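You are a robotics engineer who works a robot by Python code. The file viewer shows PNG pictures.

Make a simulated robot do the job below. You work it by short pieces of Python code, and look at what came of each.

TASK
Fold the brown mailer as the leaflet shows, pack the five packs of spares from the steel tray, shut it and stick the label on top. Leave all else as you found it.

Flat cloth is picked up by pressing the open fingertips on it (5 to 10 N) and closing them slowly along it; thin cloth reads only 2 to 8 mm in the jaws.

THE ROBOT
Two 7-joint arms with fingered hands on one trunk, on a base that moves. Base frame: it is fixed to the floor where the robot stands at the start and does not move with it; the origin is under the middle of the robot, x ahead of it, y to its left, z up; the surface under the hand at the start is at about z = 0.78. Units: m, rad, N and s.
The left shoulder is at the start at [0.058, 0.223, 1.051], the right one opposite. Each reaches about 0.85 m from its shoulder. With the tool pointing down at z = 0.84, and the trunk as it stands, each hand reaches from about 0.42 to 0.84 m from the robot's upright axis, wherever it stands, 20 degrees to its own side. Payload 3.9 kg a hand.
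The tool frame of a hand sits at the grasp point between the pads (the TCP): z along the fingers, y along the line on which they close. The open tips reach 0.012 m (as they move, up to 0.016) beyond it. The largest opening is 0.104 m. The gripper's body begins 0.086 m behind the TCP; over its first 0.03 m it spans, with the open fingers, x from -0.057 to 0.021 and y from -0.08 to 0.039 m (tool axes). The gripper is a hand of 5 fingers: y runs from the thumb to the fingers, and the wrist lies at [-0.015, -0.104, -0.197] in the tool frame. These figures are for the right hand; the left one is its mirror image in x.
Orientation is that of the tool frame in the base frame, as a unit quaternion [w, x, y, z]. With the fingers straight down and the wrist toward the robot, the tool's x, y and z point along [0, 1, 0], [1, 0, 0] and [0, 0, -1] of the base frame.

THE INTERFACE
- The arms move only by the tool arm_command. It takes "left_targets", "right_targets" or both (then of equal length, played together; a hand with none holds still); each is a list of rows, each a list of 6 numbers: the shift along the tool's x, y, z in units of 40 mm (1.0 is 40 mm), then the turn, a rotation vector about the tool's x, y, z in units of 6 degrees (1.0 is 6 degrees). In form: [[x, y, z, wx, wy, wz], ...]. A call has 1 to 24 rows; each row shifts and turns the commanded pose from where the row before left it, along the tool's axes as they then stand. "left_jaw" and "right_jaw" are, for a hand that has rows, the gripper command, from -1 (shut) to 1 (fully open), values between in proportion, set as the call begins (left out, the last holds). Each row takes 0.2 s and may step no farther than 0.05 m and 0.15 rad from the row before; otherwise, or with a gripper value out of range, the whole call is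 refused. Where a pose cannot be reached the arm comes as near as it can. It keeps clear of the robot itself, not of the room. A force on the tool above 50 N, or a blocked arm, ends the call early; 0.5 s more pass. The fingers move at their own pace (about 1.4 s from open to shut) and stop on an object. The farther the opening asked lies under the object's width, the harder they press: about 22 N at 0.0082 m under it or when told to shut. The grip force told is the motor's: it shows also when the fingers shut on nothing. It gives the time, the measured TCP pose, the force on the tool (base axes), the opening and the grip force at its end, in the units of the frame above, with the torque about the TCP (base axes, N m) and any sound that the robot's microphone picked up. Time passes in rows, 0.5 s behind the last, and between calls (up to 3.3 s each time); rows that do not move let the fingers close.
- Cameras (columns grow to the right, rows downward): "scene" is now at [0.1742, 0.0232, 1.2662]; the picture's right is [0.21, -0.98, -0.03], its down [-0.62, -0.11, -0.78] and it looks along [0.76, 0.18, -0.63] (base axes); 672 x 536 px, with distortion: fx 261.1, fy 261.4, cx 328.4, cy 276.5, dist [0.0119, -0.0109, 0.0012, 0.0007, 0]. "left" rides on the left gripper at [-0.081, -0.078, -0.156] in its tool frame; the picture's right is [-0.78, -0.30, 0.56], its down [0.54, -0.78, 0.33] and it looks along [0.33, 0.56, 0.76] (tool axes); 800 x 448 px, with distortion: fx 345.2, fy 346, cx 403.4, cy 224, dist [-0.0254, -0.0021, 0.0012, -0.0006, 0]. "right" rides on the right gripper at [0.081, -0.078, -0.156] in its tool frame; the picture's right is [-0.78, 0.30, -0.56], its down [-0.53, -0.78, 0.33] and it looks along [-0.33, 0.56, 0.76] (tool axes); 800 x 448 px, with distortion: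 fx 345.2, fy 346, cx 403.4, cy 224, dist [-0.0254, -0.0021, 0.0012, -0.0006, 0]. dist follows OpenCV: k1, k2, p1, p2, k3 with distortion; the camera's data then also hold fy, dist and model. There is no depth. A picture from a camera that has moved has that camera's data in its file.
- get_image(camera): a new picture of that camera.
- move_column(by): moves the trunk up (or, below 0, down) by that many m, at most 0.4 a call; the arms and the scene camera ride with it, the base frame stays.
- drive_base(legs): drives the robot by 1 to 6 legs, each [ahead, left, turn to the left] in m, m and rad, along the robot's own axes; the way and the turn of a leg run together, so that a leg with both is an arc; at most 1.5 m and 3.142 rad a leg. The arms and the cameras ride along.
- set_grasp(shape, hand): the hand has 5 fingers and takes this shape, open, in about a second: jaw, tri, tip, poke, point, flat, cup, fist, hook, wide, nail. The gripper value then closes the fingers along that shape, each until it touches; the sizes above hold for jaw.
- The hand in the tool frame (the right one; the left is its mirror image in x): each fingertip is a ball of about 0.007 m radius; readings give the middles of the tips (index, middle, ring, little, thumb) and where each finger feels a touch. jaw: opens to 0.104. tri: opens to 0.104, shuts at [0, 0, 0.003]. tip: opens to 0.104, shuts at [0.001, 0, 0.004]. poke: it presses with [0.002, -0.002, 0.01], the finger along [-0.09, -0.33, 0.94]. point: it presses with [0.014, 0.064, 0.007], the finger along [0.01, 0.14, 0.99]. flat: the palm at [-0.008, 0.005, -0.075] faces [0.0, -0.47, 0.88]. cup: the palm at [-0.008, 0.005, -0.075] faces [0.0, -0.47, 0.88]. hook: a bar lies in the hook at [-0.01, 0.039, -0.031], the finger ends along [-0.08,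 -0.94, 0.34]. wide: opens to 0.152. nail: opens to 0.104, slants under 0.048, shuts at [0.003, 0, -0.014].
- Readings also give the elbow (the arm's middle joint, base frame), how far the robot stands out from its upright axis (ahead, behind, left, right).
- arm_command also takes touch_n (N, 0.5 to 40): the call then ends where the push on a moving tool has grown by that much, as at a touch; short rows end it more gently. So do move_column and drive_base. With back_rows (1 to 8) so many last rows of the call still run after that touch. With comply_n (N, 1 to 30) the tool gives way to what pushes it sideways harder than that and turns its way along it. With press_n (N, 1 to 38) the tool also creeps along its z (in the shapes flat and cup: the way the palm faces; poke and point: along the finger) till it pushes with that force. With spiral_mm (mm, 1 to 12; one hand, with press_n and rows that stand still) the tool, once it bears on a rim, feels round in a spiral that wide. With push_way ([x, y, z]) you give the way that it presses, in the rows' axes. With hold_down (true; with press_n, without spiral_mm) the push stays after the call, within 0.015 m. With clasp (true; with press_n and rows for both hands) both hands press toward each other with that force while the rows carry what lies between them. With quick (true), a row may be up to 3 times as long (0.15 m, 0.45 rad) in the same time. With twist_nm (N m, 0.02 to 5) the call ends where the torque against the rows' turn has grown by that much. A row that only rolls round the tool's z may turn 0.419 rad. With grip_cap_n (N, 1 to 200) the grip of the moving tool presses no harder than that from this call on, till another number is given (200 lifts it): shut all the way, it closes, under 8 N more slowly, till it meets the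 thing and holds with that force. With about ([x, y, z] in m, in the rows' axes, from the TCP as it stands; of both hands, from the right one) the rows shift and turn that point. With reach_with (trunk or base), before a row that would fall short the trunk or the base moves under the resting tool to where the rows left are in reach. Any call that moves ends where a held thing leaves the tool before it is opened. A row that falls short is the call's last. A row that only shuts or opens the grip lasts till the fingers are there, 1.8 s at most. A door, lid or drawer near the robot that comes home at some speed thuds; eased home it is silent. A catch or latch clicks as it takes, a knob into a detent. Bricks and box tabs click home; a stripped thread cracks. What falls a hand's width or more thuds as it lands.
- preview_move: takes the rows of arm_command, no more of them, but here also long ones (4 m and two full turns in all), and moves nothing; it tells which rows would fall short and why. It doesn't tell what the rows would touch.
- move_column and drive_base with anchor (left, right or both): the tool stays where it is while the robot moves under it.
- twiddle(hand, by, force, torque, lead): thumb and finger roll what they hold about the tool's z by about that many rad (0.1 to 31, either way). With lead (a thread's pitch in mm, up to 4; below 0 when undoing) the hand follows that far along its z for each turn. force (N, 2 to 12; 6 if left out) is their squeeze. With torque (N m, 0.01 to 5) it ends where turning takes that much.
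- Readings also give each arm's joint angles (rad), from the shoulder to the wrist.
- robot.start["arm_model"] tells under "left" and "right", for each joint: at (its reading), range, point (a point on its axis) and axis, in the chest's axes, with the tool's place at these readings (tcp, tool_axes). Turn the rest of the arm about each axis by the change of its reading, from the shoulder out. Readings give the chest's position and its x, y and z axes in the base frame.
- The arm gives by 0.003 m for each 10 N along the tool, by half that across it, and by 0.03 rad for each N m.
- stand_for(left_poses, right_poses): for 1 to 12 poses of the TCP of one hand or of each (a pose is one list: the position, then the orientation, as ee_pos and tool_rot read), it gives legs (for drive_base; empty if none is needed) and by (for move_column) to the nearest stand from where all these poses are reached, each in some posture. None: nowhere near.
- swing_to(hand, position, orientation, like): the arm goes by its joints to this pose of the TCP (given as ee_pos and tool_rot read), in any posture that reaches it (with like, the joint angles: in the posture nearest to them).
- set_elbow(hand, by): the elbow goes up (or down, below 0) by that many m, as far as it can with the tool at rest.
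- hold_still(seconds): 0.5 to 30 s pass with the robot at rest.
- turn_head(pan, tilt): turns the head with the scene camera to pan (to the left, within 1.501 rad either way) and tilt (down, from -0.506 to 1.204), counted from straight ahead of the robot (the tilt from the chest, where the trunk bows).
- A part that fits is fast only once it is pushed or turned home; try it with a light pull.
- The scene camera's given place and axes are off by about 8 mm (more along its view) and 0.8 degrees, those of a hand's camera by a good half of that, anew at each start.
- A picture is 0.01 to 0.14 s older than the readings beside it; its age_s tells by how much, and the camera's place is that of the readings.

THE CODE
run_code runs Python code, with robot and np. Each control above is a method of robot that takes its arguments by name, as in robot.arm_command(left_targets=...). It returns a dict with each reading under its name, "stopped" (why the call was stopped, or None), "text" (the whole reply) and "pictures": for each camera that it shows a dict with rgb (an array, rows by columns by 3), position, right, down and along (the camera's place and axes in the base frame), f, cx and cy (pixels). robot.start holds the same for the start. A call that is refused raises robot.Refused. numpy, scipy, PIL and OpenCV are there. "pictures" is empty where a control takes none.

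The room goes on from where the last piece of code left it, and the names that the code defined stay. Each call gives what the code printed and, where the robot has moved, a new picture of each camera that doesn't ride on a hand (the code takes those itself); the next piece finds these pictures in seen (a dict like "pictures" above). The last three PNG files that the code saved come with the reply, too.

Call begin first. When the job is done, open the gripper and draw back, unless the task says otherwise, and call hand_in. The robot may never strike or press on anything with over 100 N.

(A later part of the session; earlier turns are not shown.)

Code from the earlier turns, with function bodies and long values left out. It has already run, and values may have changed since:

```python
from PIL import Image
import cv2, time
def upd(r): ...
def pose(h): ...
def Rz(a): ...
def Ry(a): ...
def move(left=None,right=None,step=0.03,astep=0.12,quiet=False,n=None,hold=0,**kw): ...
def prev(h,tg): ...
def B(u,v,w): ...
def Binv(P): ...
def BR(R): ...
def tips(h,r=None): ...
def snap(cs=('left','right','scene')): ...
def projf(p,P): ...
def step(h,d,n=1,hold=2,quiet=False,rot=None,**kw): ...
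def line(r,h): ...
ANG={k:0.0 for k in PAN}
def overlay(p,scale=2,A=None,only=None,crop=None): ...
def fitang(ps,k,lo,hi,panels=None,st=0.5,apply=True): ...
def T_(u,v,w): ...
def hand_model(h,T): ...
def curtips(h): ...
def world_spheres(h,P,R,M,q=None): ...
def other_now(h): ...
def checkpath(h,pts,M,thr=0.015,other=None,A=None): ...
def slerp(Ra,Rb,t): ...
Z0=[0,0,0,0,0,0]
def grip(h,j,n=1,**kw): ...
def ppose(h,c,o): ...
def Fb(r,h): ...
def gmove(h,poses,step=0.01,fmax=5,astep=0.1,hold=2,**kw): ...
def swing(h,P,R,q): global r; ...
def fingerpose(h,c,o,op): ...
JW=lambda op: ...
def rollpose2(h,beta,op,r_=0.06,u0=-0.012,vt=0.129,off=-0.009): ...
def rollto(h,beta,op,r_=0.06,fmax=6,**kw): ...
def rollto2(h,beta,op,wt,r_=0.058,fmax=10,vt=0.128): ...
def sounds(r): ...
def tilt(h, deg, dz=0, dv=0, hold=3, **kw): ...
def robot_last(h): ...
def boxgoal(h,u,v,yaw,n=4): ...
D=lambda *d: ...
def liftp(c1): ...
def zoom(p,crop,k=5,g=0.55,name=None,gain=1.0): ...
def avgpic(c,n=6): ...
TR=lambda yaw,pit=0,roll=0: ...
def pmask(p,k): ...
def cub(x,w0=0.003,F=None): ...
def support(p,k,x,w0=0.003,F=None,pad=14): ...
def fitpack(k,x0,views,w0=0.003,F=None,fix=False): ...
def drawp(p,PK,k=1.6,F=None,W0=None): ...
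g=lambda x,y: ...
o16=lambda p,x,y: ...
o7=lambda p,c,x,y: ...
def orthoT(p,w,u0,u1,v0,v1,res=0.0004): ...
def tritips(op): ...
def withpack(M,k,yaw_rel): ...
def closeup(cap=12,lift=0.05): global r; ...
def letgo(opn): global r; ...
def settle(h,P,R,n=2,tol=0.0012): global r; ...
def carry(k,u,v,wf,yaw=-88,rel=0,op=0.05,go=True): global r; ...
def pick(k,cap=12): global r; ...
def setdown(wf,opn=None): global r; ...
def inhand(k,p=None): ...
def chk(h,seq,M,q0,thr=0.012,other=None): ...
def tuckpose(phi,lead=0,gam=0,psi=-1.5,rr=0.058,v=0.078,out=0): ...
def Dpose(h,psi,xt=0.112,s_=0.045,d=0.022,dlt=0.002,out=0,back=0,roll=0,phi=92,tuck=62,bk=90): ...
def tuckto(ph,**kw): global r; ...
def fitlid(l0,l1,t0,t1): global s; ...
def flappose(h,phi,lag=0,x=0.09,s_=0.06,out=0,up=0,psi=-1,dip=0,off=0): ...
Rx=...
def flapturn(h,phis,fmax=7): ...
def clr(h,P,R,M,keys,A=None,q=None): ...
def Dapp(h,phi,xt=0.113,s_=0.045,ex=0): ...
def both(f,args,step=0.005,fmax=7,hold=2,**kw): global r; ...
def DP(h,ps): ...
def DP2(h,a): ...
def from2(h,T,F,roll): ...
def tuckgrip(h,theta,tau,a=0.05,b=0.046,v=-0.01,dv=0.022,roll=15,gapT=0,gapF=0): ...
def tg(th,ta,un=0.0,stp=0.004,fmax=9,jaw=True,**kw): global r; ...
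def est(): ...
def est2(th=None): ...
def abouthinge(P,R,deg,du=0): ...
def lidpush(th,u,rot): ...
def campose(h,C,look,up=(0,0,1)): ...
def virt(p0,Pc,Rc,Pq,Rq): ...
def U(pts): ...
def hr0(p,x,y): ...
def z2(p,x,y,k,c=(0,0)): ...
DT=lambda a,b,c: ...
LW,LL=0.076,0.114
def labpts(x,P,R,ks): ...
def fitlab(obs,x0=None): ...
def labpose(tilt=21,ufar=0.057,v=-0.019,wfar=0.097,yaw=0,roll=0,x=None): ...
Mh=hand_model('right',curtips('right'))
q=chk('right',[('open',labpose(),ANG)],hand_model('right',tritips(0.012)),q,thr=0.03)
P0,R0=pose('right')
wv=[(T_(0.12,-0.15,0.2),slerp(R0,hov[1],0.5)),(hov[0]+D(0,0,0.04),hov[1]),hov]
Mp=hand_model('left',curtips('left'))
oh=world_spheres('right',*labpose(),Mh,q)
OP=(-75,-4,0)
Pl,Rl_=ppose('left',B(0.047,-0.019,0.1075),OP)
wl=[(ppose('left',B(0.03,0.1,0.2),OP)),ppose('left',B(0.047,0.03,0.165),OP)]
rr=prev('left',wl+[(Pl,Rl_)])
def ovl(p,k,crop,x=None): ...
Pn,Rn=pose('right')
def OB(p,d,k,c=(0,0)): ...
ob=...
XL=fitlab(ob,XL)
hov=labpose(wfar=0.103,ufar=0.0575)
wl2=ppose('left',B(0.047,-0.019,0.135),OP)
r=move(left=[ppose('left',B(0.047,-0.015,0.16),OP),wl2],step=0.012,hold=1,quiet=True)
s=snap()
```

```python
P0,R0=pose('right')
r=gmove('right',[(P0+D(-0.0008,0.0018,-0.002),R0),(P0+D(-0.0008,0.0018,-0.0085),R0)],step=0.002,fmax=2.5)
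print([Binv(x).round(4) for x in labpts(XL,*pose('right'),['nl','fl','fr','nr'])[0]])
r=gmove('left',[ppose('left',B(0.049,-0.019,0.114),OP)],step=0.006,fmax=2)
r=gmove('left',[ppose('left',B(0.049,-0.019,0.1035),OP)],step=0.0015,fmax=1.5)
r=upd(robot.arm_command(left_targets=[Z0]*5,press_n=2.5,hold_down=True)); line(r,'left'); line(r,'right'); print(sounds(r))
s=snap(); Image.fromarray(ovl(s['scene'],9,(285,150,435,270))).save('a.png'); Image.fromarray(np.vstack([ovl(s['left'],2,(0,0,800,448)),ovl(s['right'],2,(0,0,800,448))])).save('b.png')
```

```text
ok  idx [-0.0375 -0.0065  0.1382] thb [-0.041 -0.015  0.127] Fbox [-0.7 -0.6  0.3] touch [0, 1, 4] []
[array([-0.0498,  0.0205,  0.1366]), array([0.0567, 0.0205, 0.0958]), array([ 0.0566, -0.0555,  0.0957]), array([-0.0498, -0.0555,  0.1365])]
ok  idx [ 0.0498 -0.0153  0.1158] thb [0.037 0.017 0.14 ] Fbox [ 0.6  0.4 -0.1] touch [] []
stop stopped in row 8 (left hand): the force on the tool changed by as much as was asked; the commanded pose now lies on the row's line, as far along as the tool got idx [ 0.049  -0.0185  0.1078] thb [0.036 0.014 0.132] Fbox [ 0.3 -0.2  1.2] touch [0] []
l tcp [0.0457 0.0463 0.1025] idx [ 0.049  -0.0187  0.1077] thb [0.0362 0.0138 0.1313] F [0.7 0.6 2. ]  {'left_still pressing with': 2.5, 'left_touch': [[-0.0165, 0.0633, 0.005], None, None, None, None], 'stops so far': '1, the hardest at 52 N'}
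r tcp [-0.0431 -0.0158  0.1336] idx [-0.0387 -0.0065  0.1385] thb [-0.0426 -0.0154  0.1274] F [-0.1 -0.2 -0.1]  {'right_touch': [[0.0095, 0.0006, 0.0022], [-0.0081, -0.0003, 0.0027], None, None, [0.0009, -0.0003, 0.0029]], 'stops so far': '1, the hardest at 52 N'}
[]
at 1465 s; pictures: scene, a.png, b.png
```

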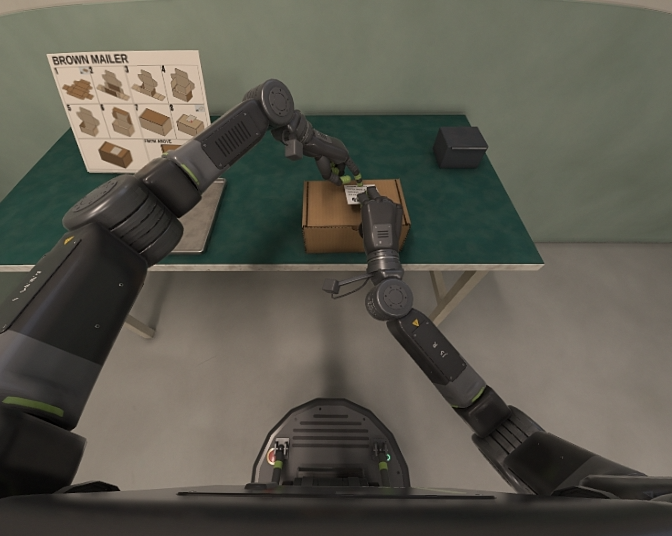

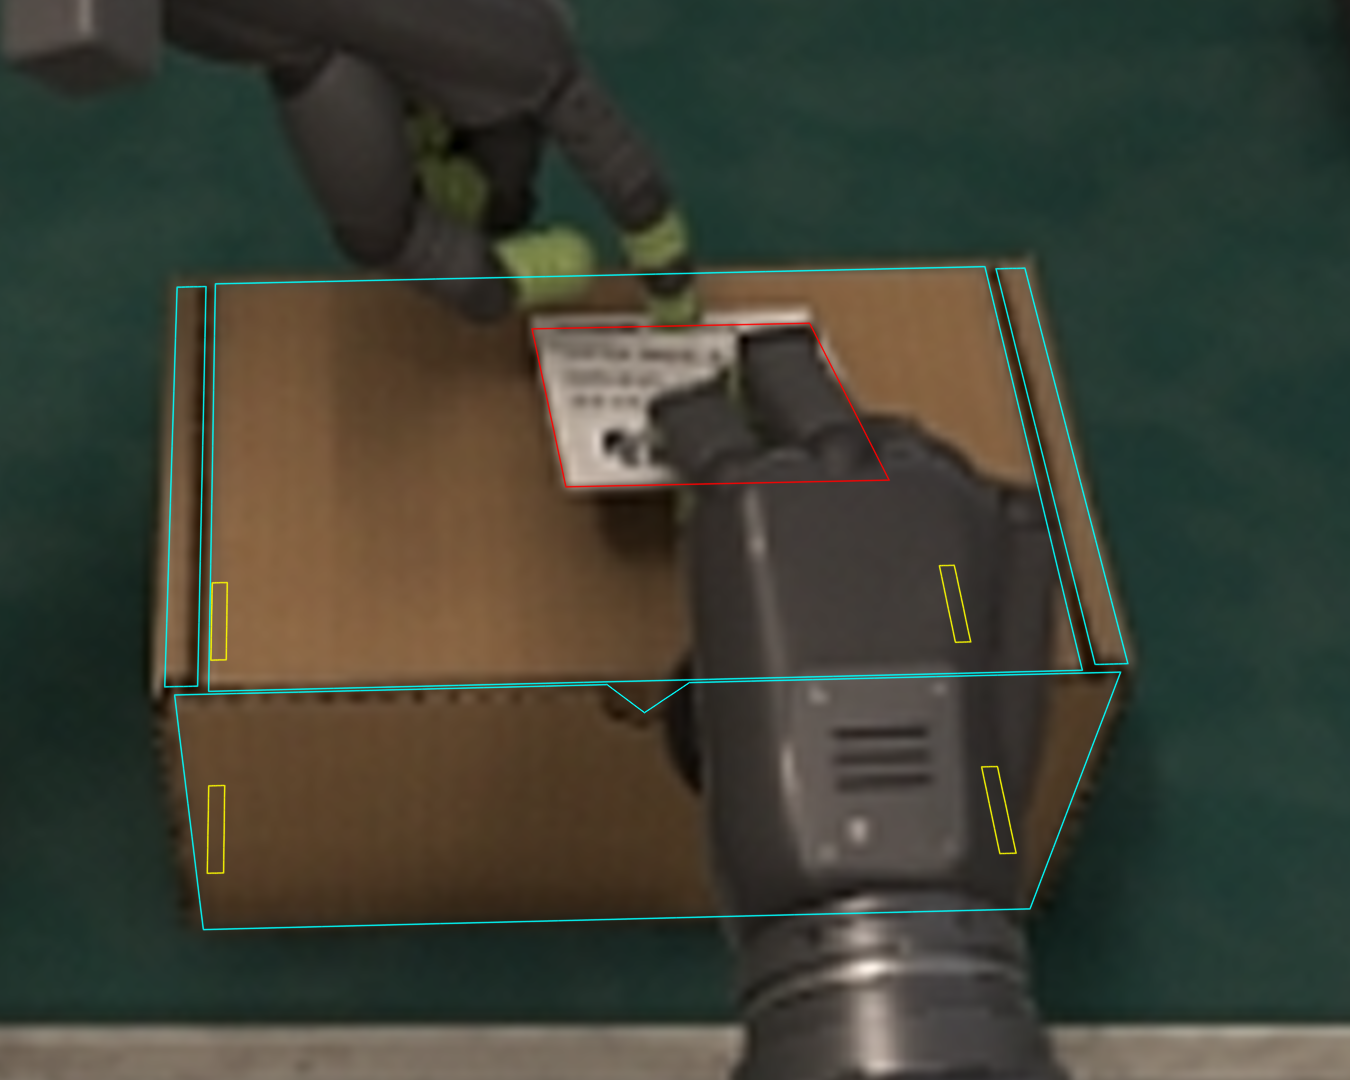

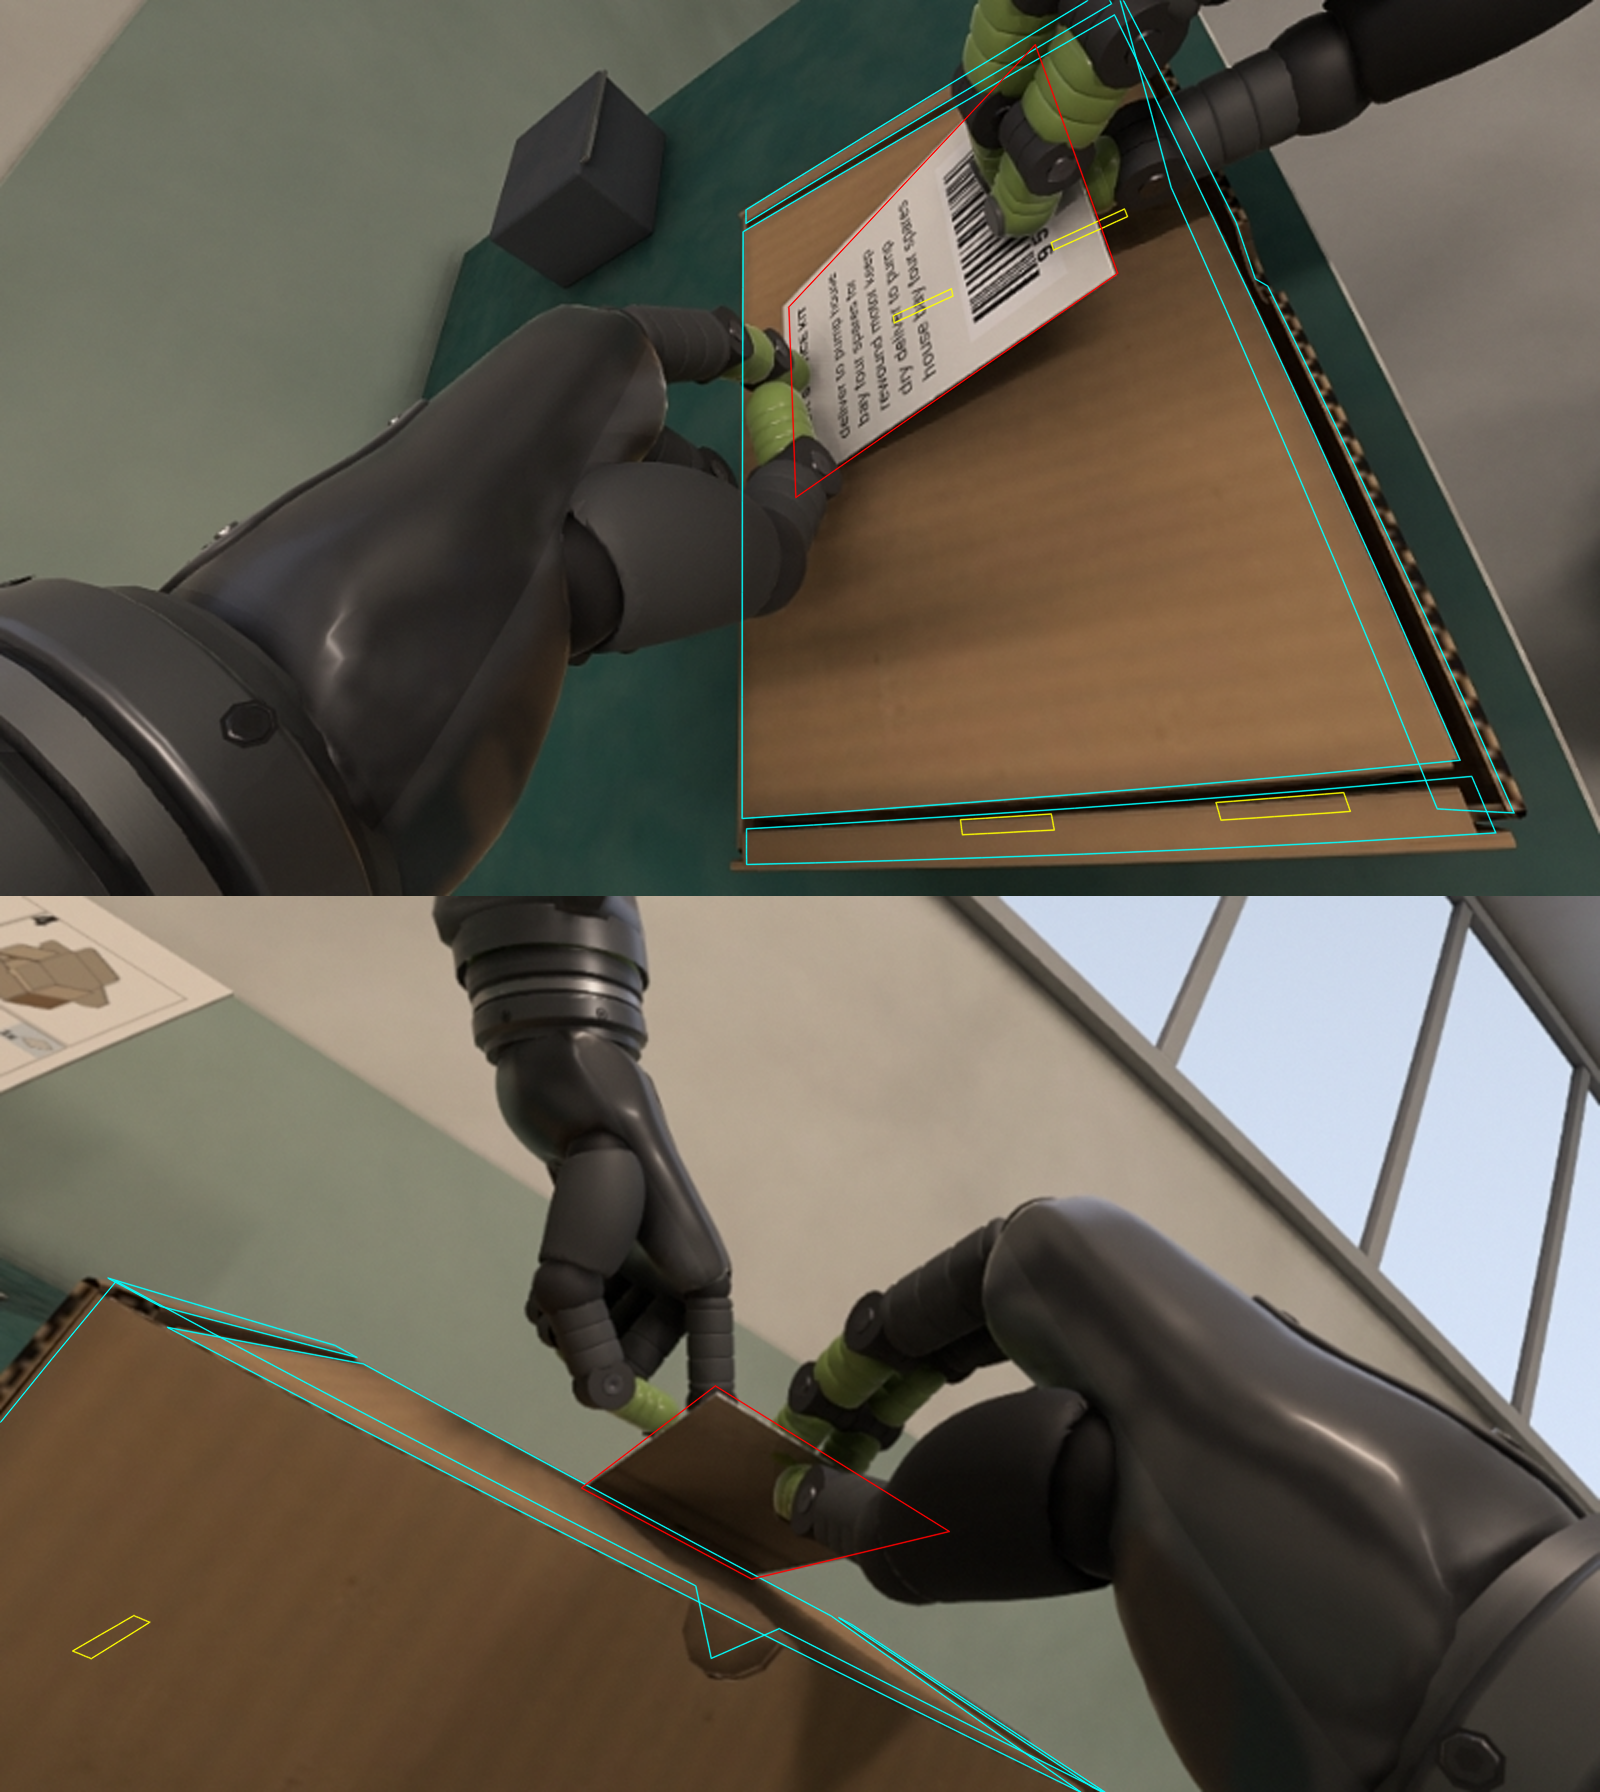

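```python
r=grip('right',JW(0.009),2); print(r['right_opening']); line(r,'left')
P0,R0=pose('right')
r=gmove('right',[(P0+D(-0.042,0,0.0),R0)],step=0.003,fmax=3); print(sounds(r))
r=upd(robot.hold_still(seconds=1.0)); line(r,'left'); line(r,'right'); print(sounds(r))
def ovt(p,k,crop):
    im=overlay(p,k,None,['lid'])
    Q=np.array([B(a*0.057,-0.019+b_*0.038,0.0968) for a,b_ in((1,1),(1,-1),(-1,-1),(-1,1))]); uv=(projf(p,Q)[0]+.5)*k-.5
    cv2.polylines(im,[(uv*8).astype(np.int32)],True,(255,0,0),1,cv2.LINE_AA,3)
    return im[crop[1]*k:crop[3]*k,crop[0]*k:crop[2]*k]
s=snap(); Image.fromarray(ovt(s['scene'],9,(285,150,435,270))).save('a.png'); Image.fromarray(np.vstack([ovt(s['left'],2,(0,0,800,448)),ovt(s['right'],2,(0,0,800,448))])).save('b.png')
```

```text
r tcp [-0.043  -0.0157  0.1337] idx [-0.0377 -0.0073  0.1415] thb [-0.0439 -0.016   0.1218] F [-0.3 -0.1 -0.3]  {'right_touch': [None, None, None, None, [0.0001, -0.0034, 0.0025]], 'stops so far': '1, the hardest at 52 N'}
None None [None, None, None, None, [0.0001, -0.0034, 0.0025]]
0.0057
l tcp [0.0456 0.0469 0.1015] idx [ 0.0488 -0.0181  0.1067] thb [0.036  0.0144 0.1303] F [0.5 0.4 2.5]  {'left_still pressing with': 2.5, 'left_touch': [[-0.0163, 0.0637, 0.0046], None, None, None, None], 'stops so far': '1, the hardest at 52 N'}
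ok  idx [-0.0753 -0.0086  0.1411] thb [-0.084 -0.017  0.12 ] Fbox [0.3 0.1 0.5] touch [] []
[]
l tcp [0.0453 0.0454 0.0987] idx [ 0.0486 -0.0188  0.1036] thb [0.0358 0.0131 0.1277] F [ 0.2 -0.5  2.4]  {'left_still pressing with': 2.5, 'left_touch': [[-0.014, 0.0624, 0.0049], None, None, None, None], 'stops so far': '1, the hardest at 52 N'}
r tcp [-0.0826 -0.018   0.1323] idx [-0.0757 -0.0086  0.1413] thb [-0.0846 -0.0174  0.1198] F [ 0.1 -0.3 -0. ]  {'stops so far': '1, the hardest at 52 N'}
[]
at 1472 s; pictures: scene, a.png, b.png
```

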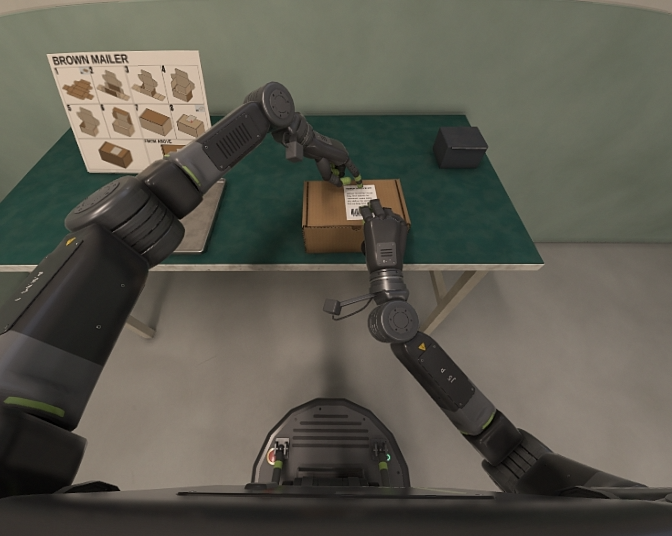

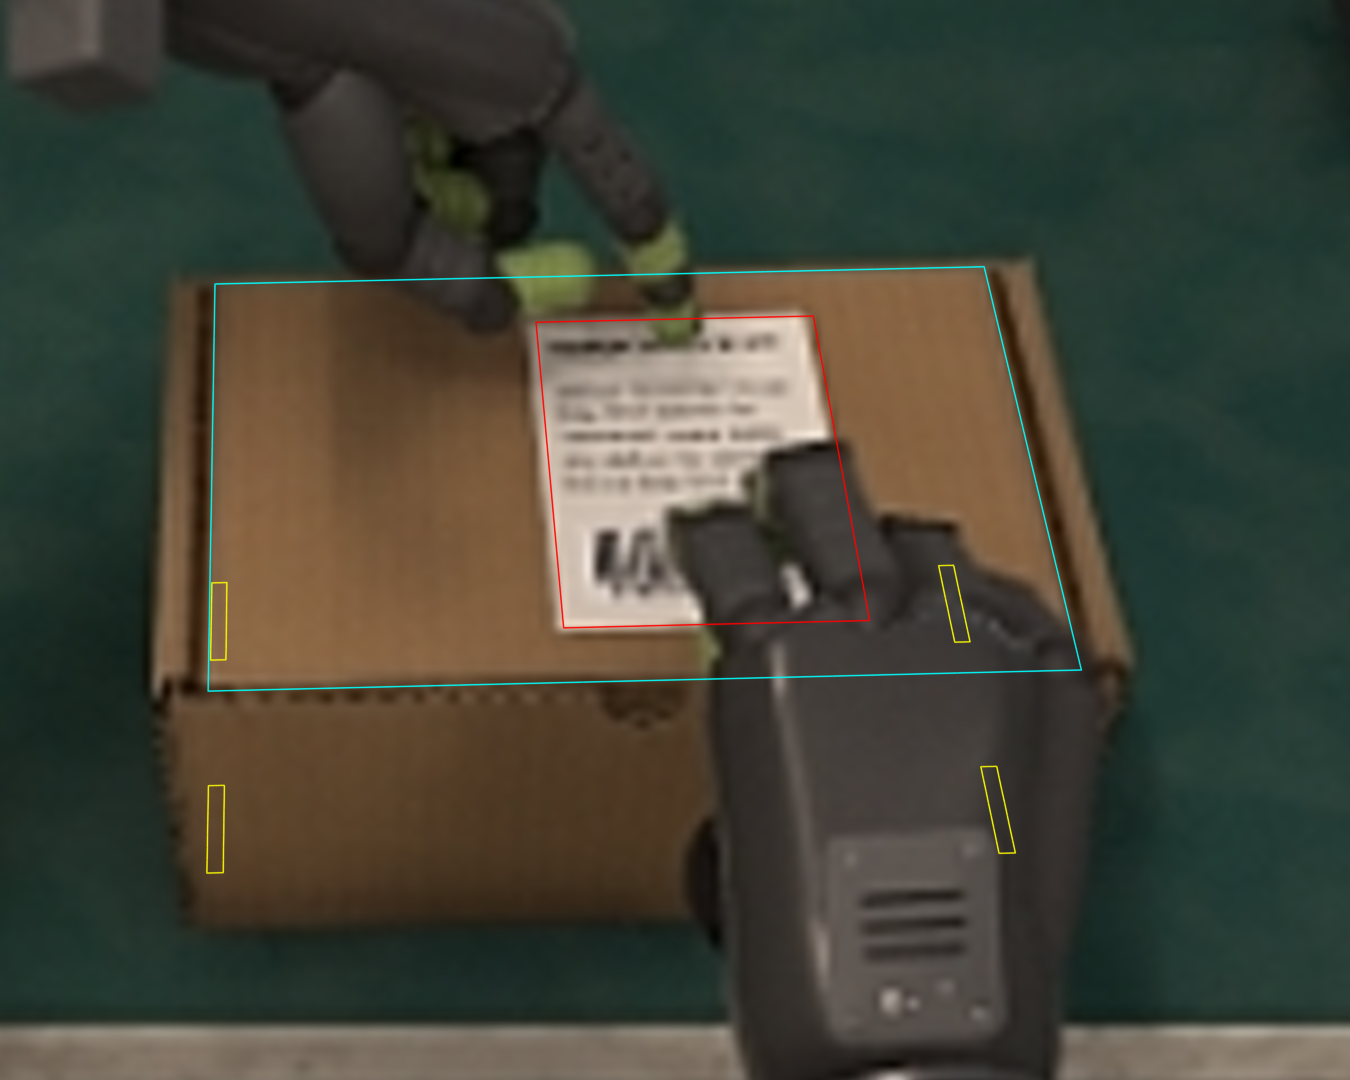

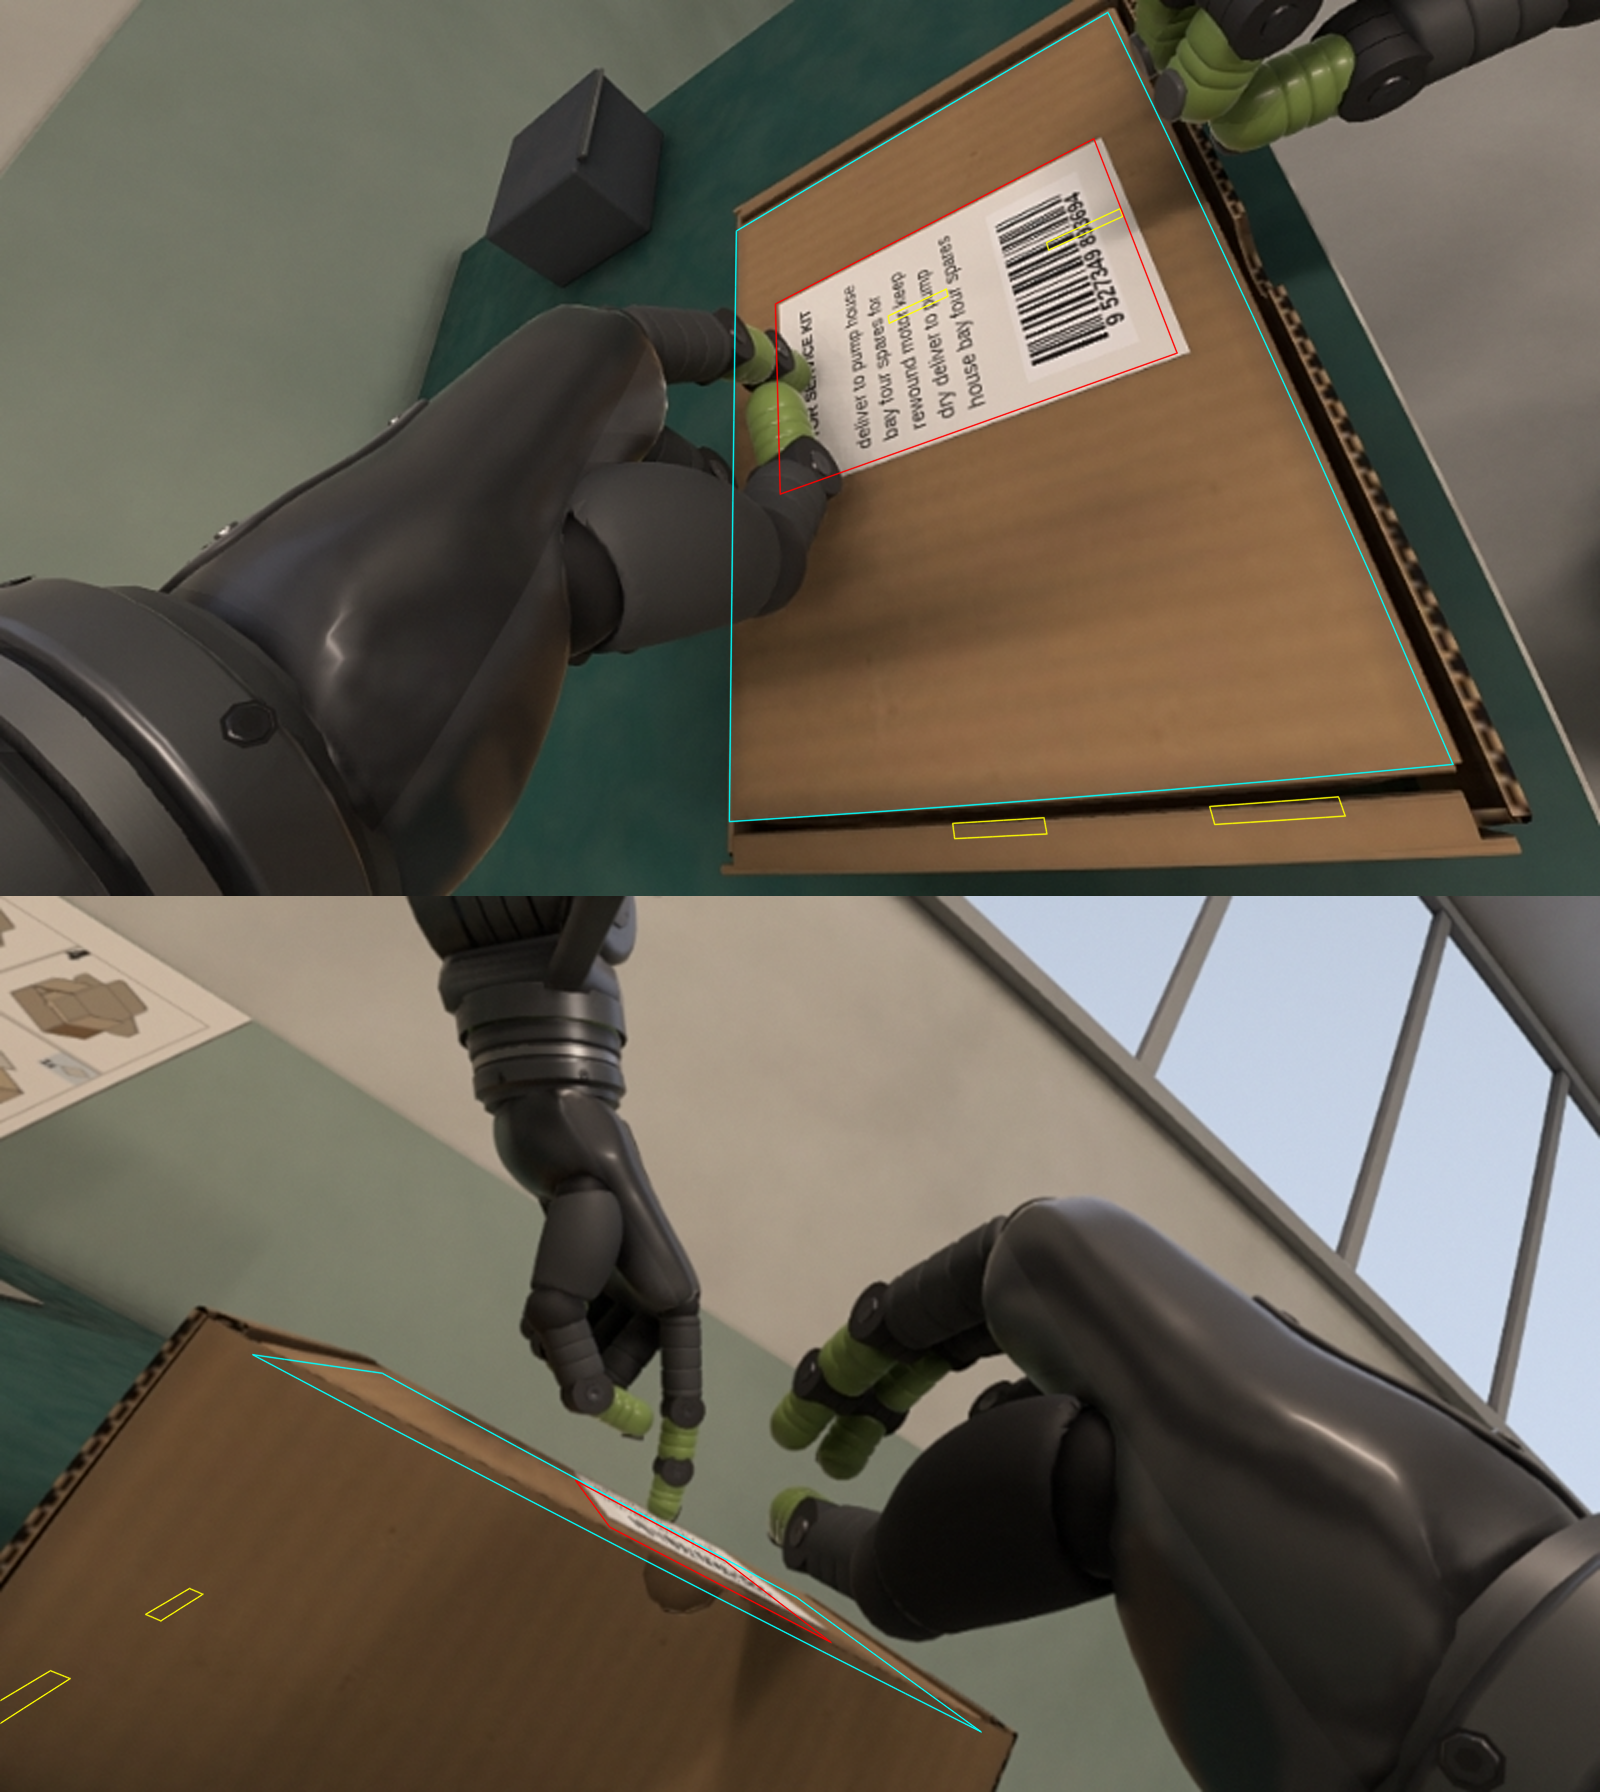

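```python
P0,R0=pose('right')
r=move(right=[(P0+D(-0.012,-0.01,0.012),R0),(P0+D(-0.02,-0.10,0.03),R0)],step=0.012,quiet=True); print(r['stopped'])
for f in (4,6):
    r=upd(robot.arm_command(left_targets=[Z0]*7,press_n=f)); line(r,'left'); print(sounds(r))
def hop(u,v,w=0.1065):
    global r
    P0,R0=pose('left'); r=move(left=[(P0+D(0,0,0.009),R0),ppose('left',B(u,v,0.113),OP)],step=0.008,hold=1,quiet=True); settle('left',*ppose('left',B(u,v,0.113),OP))
    r=gmove('left',[ppose('left',B(u,v,w),OP)],step=0.002,fmax=1.5)
hop(0.0,-0.019,0.1045)
for i in range(5):
    r=step('left',(0,0,-0.0012),n=1,hold=3,quiet=True,touch_n=6); print(Binv(tips('left',r)[0]).round(4),np.round(r['left_mean force'],1),r['stopped'],sounds(r))
    if r['left_mean force'][2]>7: break
```

```text
None
l tcp [0.0466 0.0458 0.0986] idx [ 0.0494 -0.0173  0.1036] thb [0.0369 0.0135 0.1276] F [0.1 0.2 3.4]  {'left_touch': [[-0.0137, 0.0622, 0.005], None, None, None, None], 'stops so far': '1, the hardest at 52 N'}
[]
l tcp [0.0458 0.0448 0.0979] idx [ 0.0484 -0.0192  0.1026] thb [0.0362 0.0125 0.1269] F [-0.3  0.8  5.1]  {'left_touch': [[-0.0157, 0.0646, 0.005], None, None, None, None], 'stops so far': '1, the hardest at 52 N'}
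[]
ok  idx [-0.0015 -0.0165  0.1044] thb [-0.014  0.015  0.129] Fbox [0.5 0.1 0.2] touch [] []
[-0.0012 -0.0171  0.1031] [-0.2  0.3  1.9] None []
[-0.0002 -0.0167  0.1015] [-0.5  0.   1.2] None []
[-0.0002 -0.0167  0.1017] [-0.3  0.6  1.5] None []
[-0.0011 -0.0178  0.0996] [0.1 0.6 2. ] None []
[-0.0017 -0.0183  0.0977] [-0.3  0.2  1.8] None []
at 1489 s; pictures: scene
```

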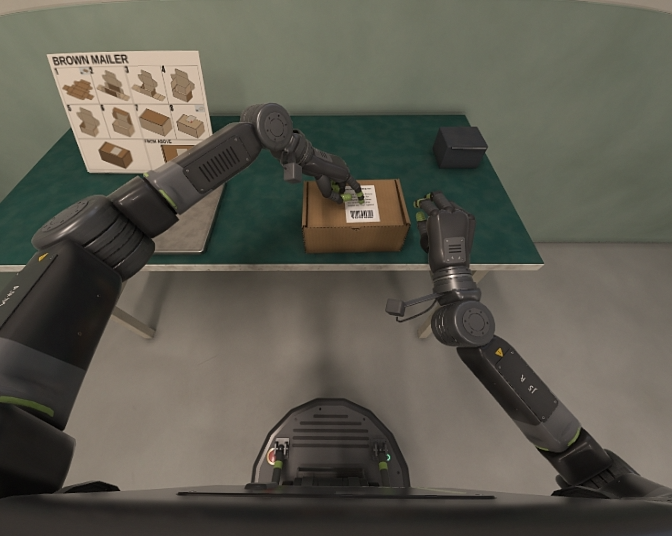

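```python
s1=snap(); fitang(s1,'lid',86,100,['lid'])
P0,R0=pose('left'); r=move(left=[(P0+D(0,0,0.016),R0)],step=0.003,hold=3,quiet=True); r=upd(robot.hold_still(seconds=2))
s=snap(); fitang(s,'lid',86,100,['lid'])
Image.fromarray(np.vstack([cv2.resize(x['left']['rgb'],None,fx=2,fy=2,interpolation=cv2.INTER_CUBIC) for x in (s1,s)])).save('a.png')
Image.fromarray(np.vstack([cv2.resize(x['right']['rgb'],None,fx=2,fy=2,interpolation=cv2.INTER_CUBIC) for x in (s1,s)])).save('b.png')
```

```text
lid -> 94.0 score 57.9 median 48.0
lid -> 91.5 score 61.9 median 46.5
at 1493 s; pictures: scene, a.png, b.png
```

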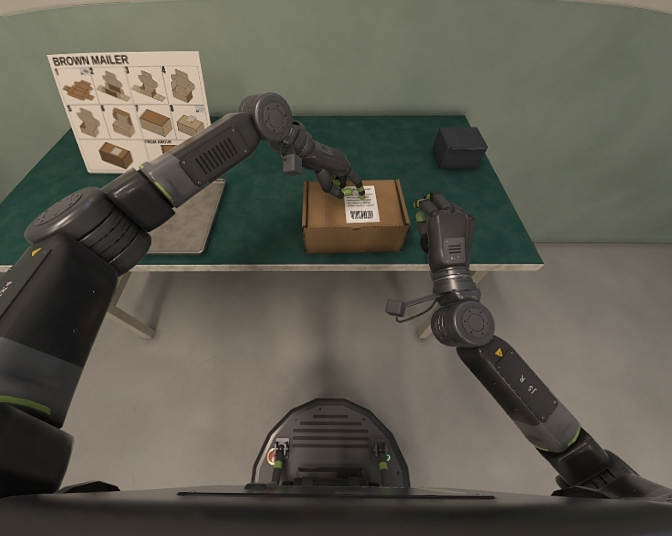

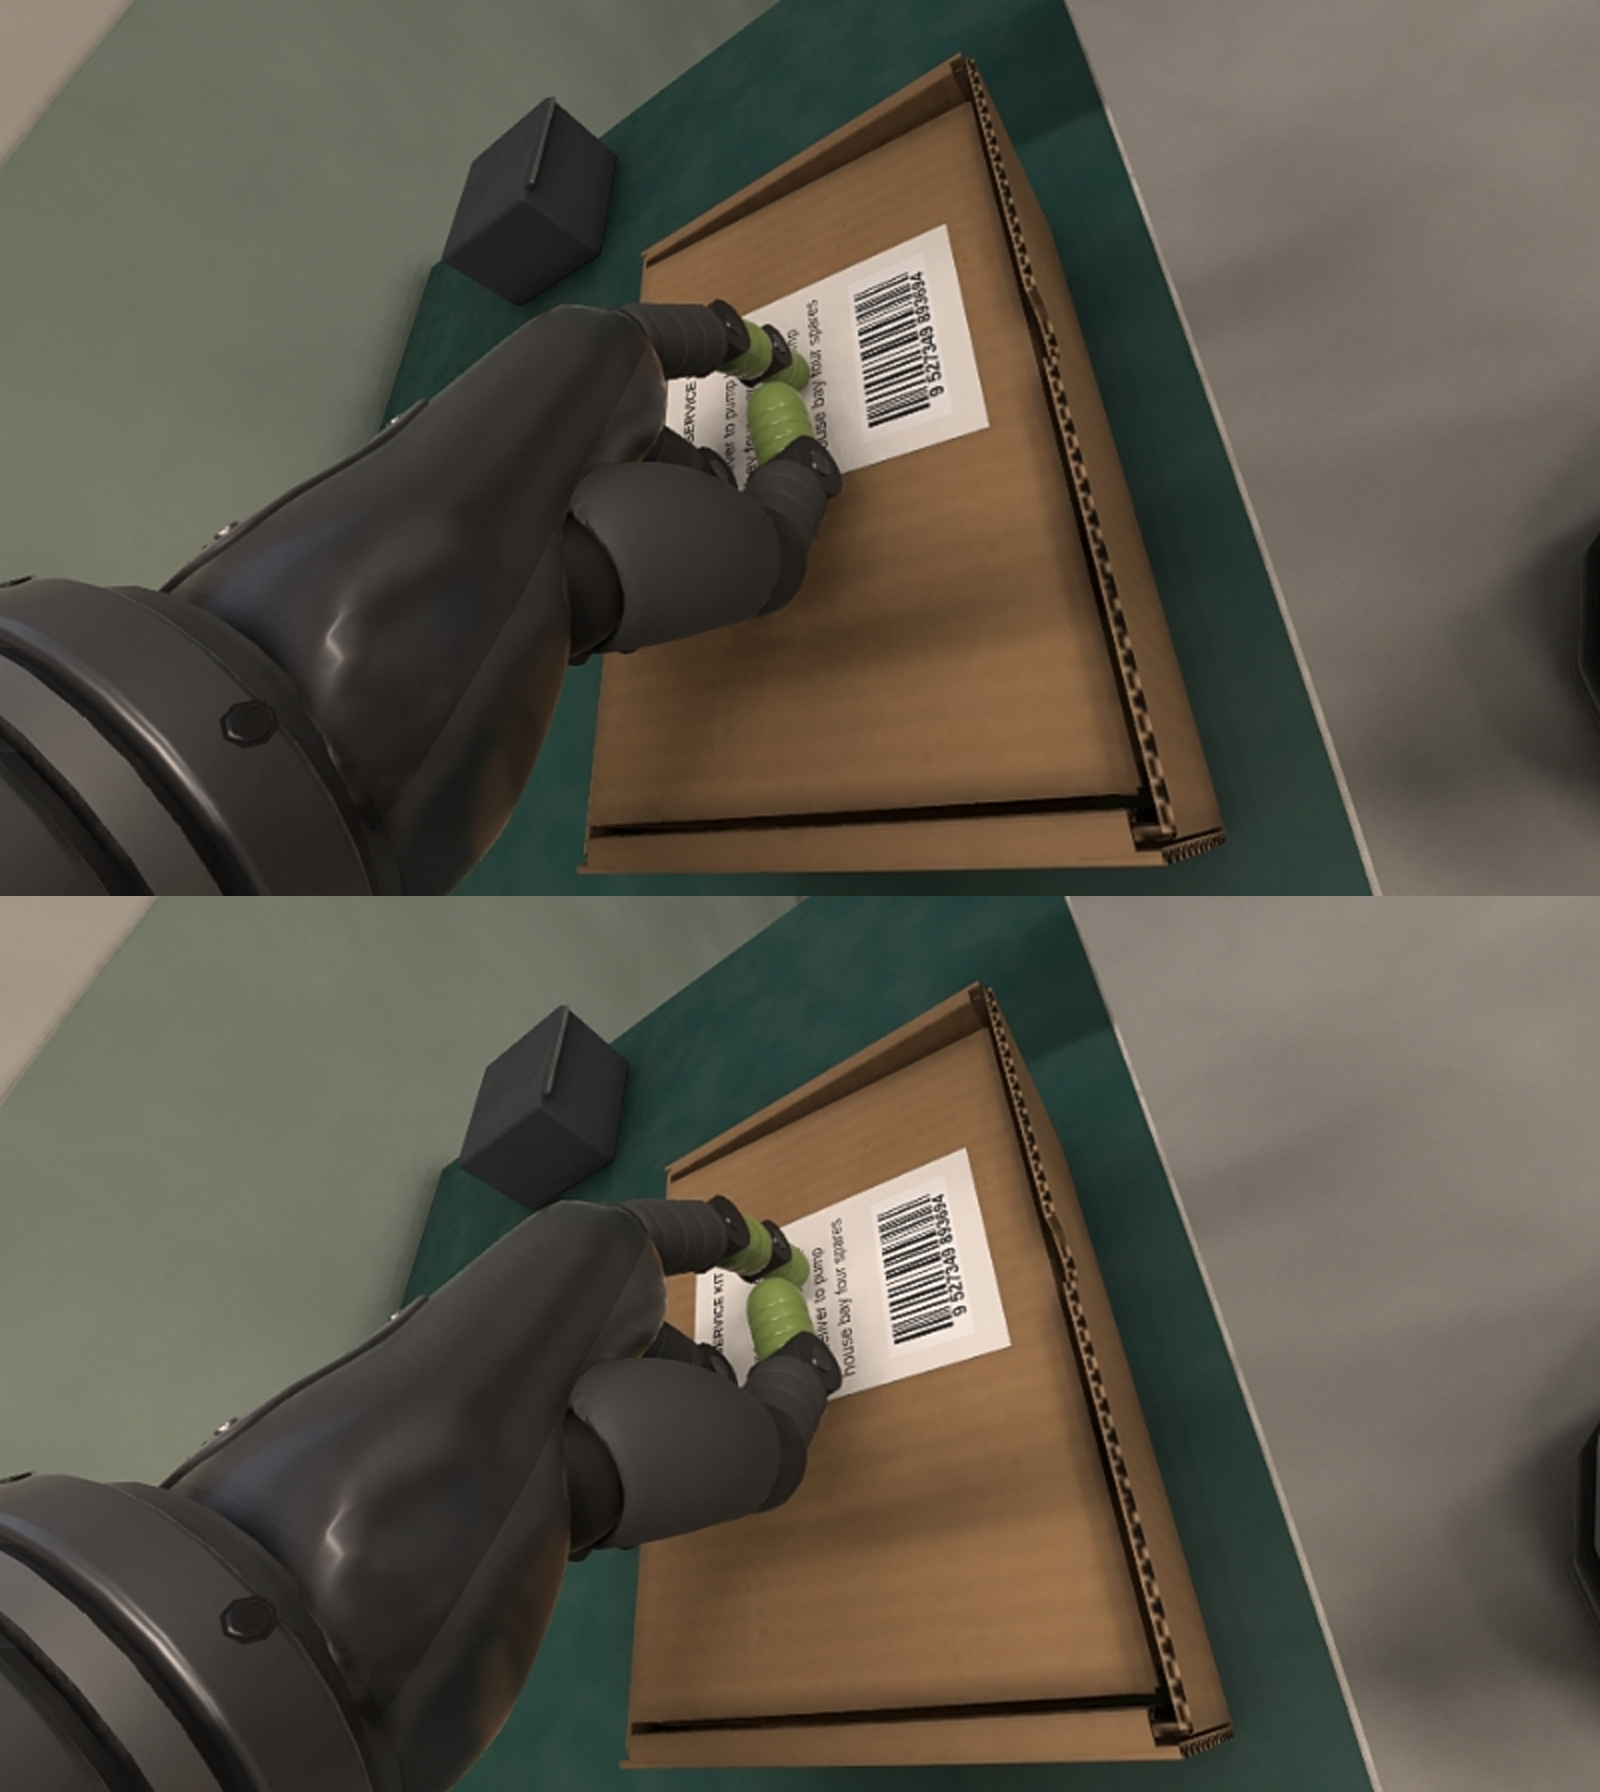

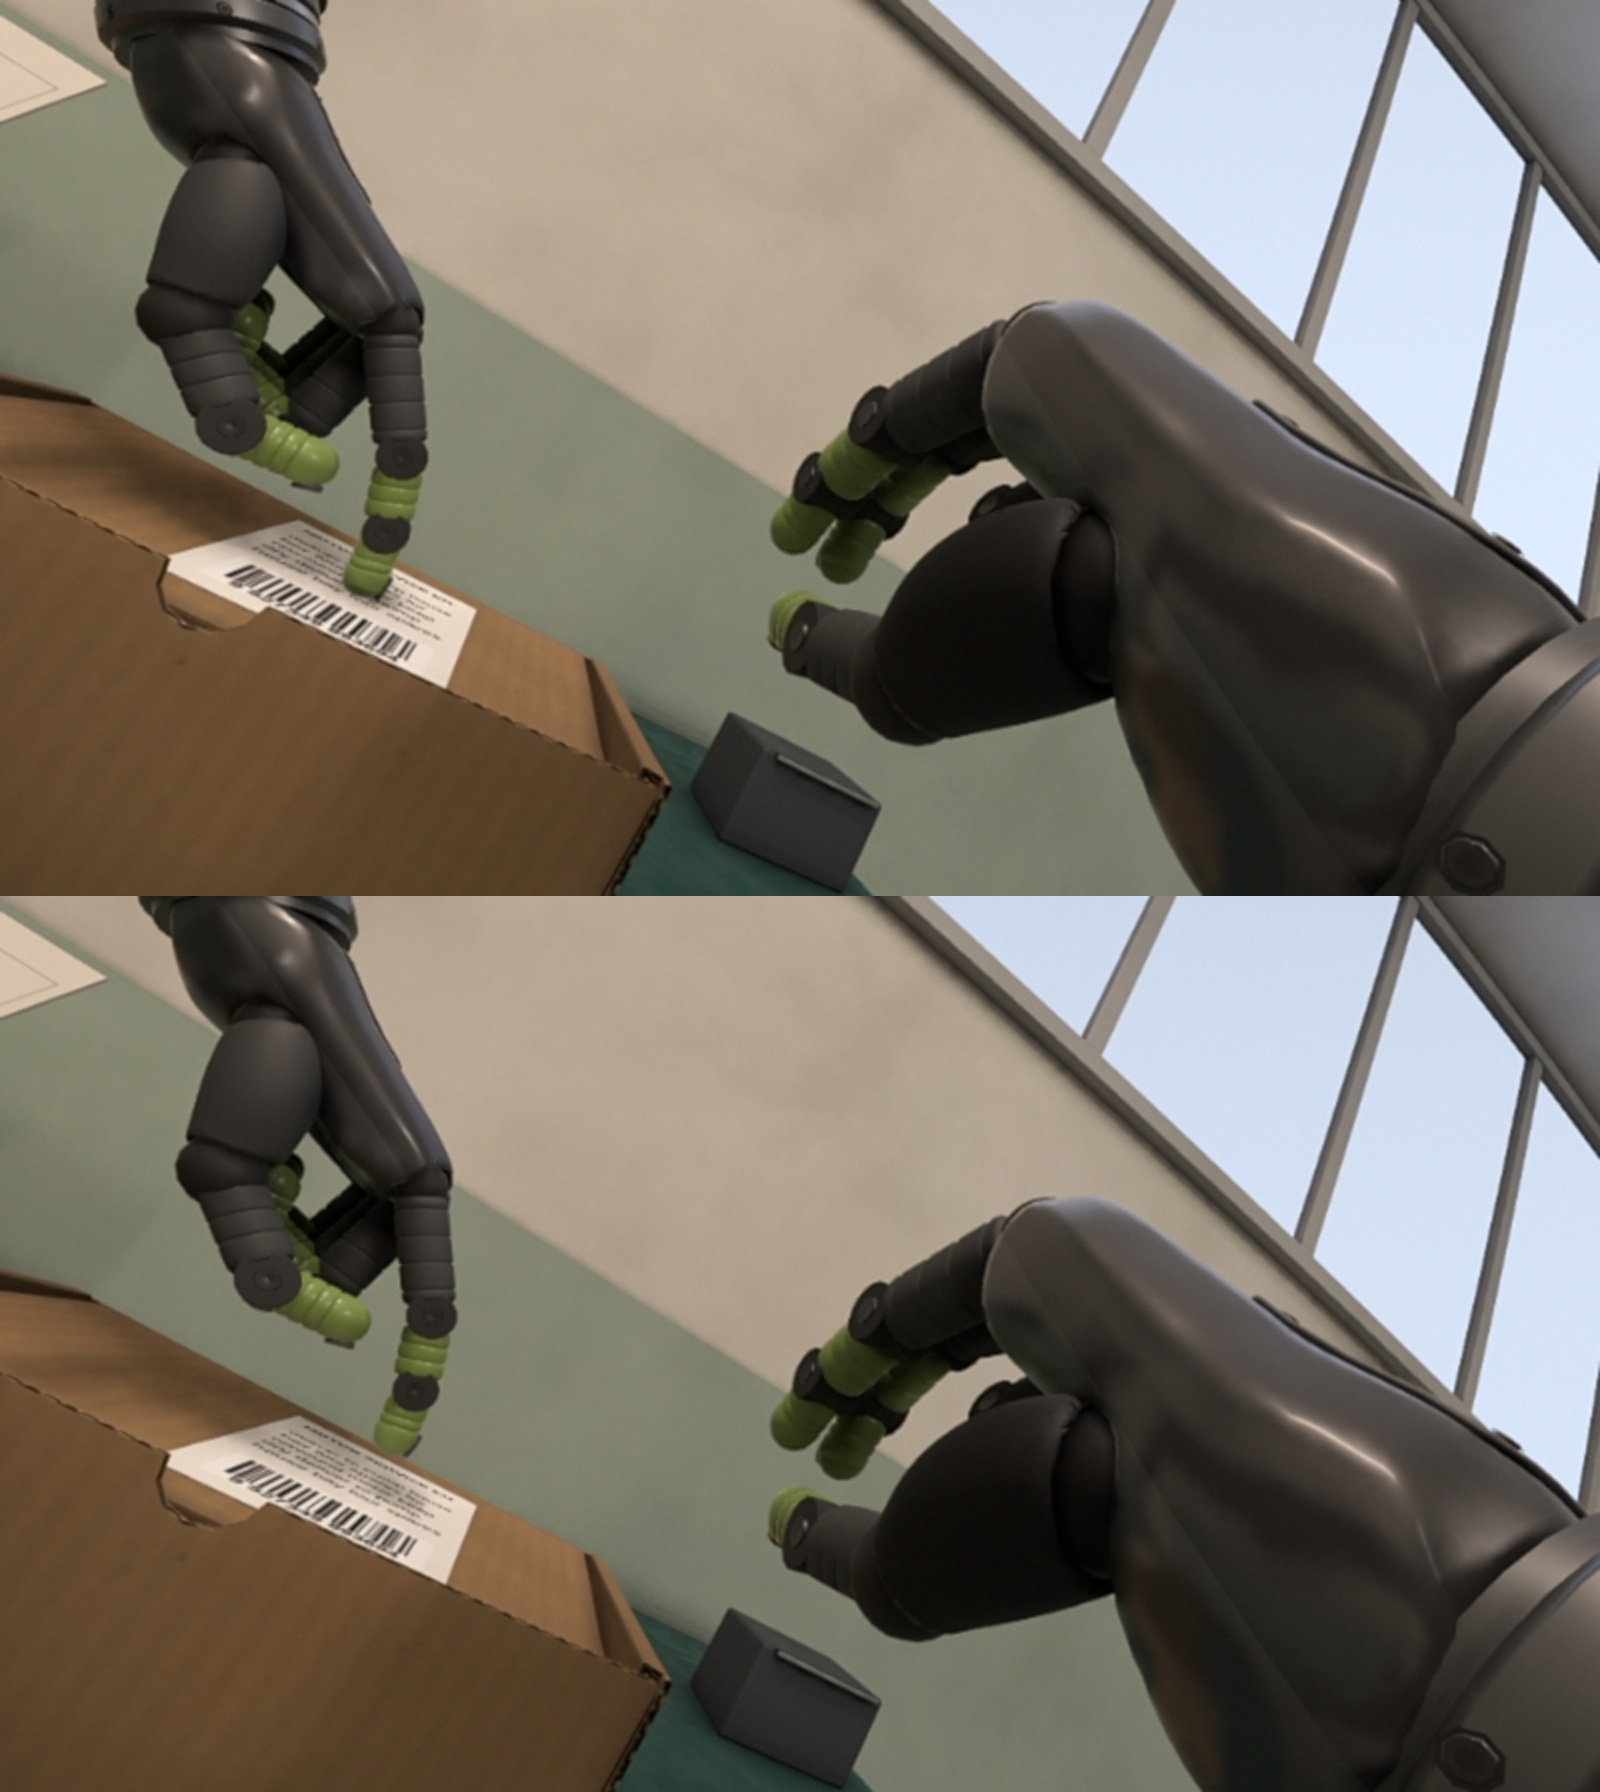

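```python
r=gmove('left',[ppose('left',B(0.0,-0.019,0.0995),OP)],step=0.003,fmax=1.5)
for i in range(5):
    r=step('left',(0,0,-0.0008),n=1,hold=3,quiet=True,touch_n=6); w_=Binv(tips('left',r)[0]); print(w_.round(4),np.round(r['left_mean force'],1),r['stopped'],sounds(r))
    if r['left_mean force'][2]>5 or w_[2]<0.0958: break
s1=snap(); Image.fromarray(np.vstack([cv2.resize(s1[c]['rgb'],None,fx=2,fy=2,interpolation=cv2.INTER_CUBIC) for c in ('left','right')])).save('a.png')
```

```text
ok  idx [-0.0032 -0.0152  0.0976] thb [-0.015  0.017  0.122] Fbox [0.4 1.6 0.8] touch [0] []
[-0.0025 -0.0152  0.0985] [0.1 0.8 2.2] None []
[-0.0002 -0.0142  0.0982] [0.  0.5 1.4] None []
[ 0.0003 -0.0152  0.0978] [-0.4  0.3  2.5] None []
[-0.0008 -0.0147  0.0971] [0.  1.  4.2] None []
[-0.001  -0.0159  0.0962] [0.  1.2 4.1] None []
at 1500 s; pictures: scene, a.png
```

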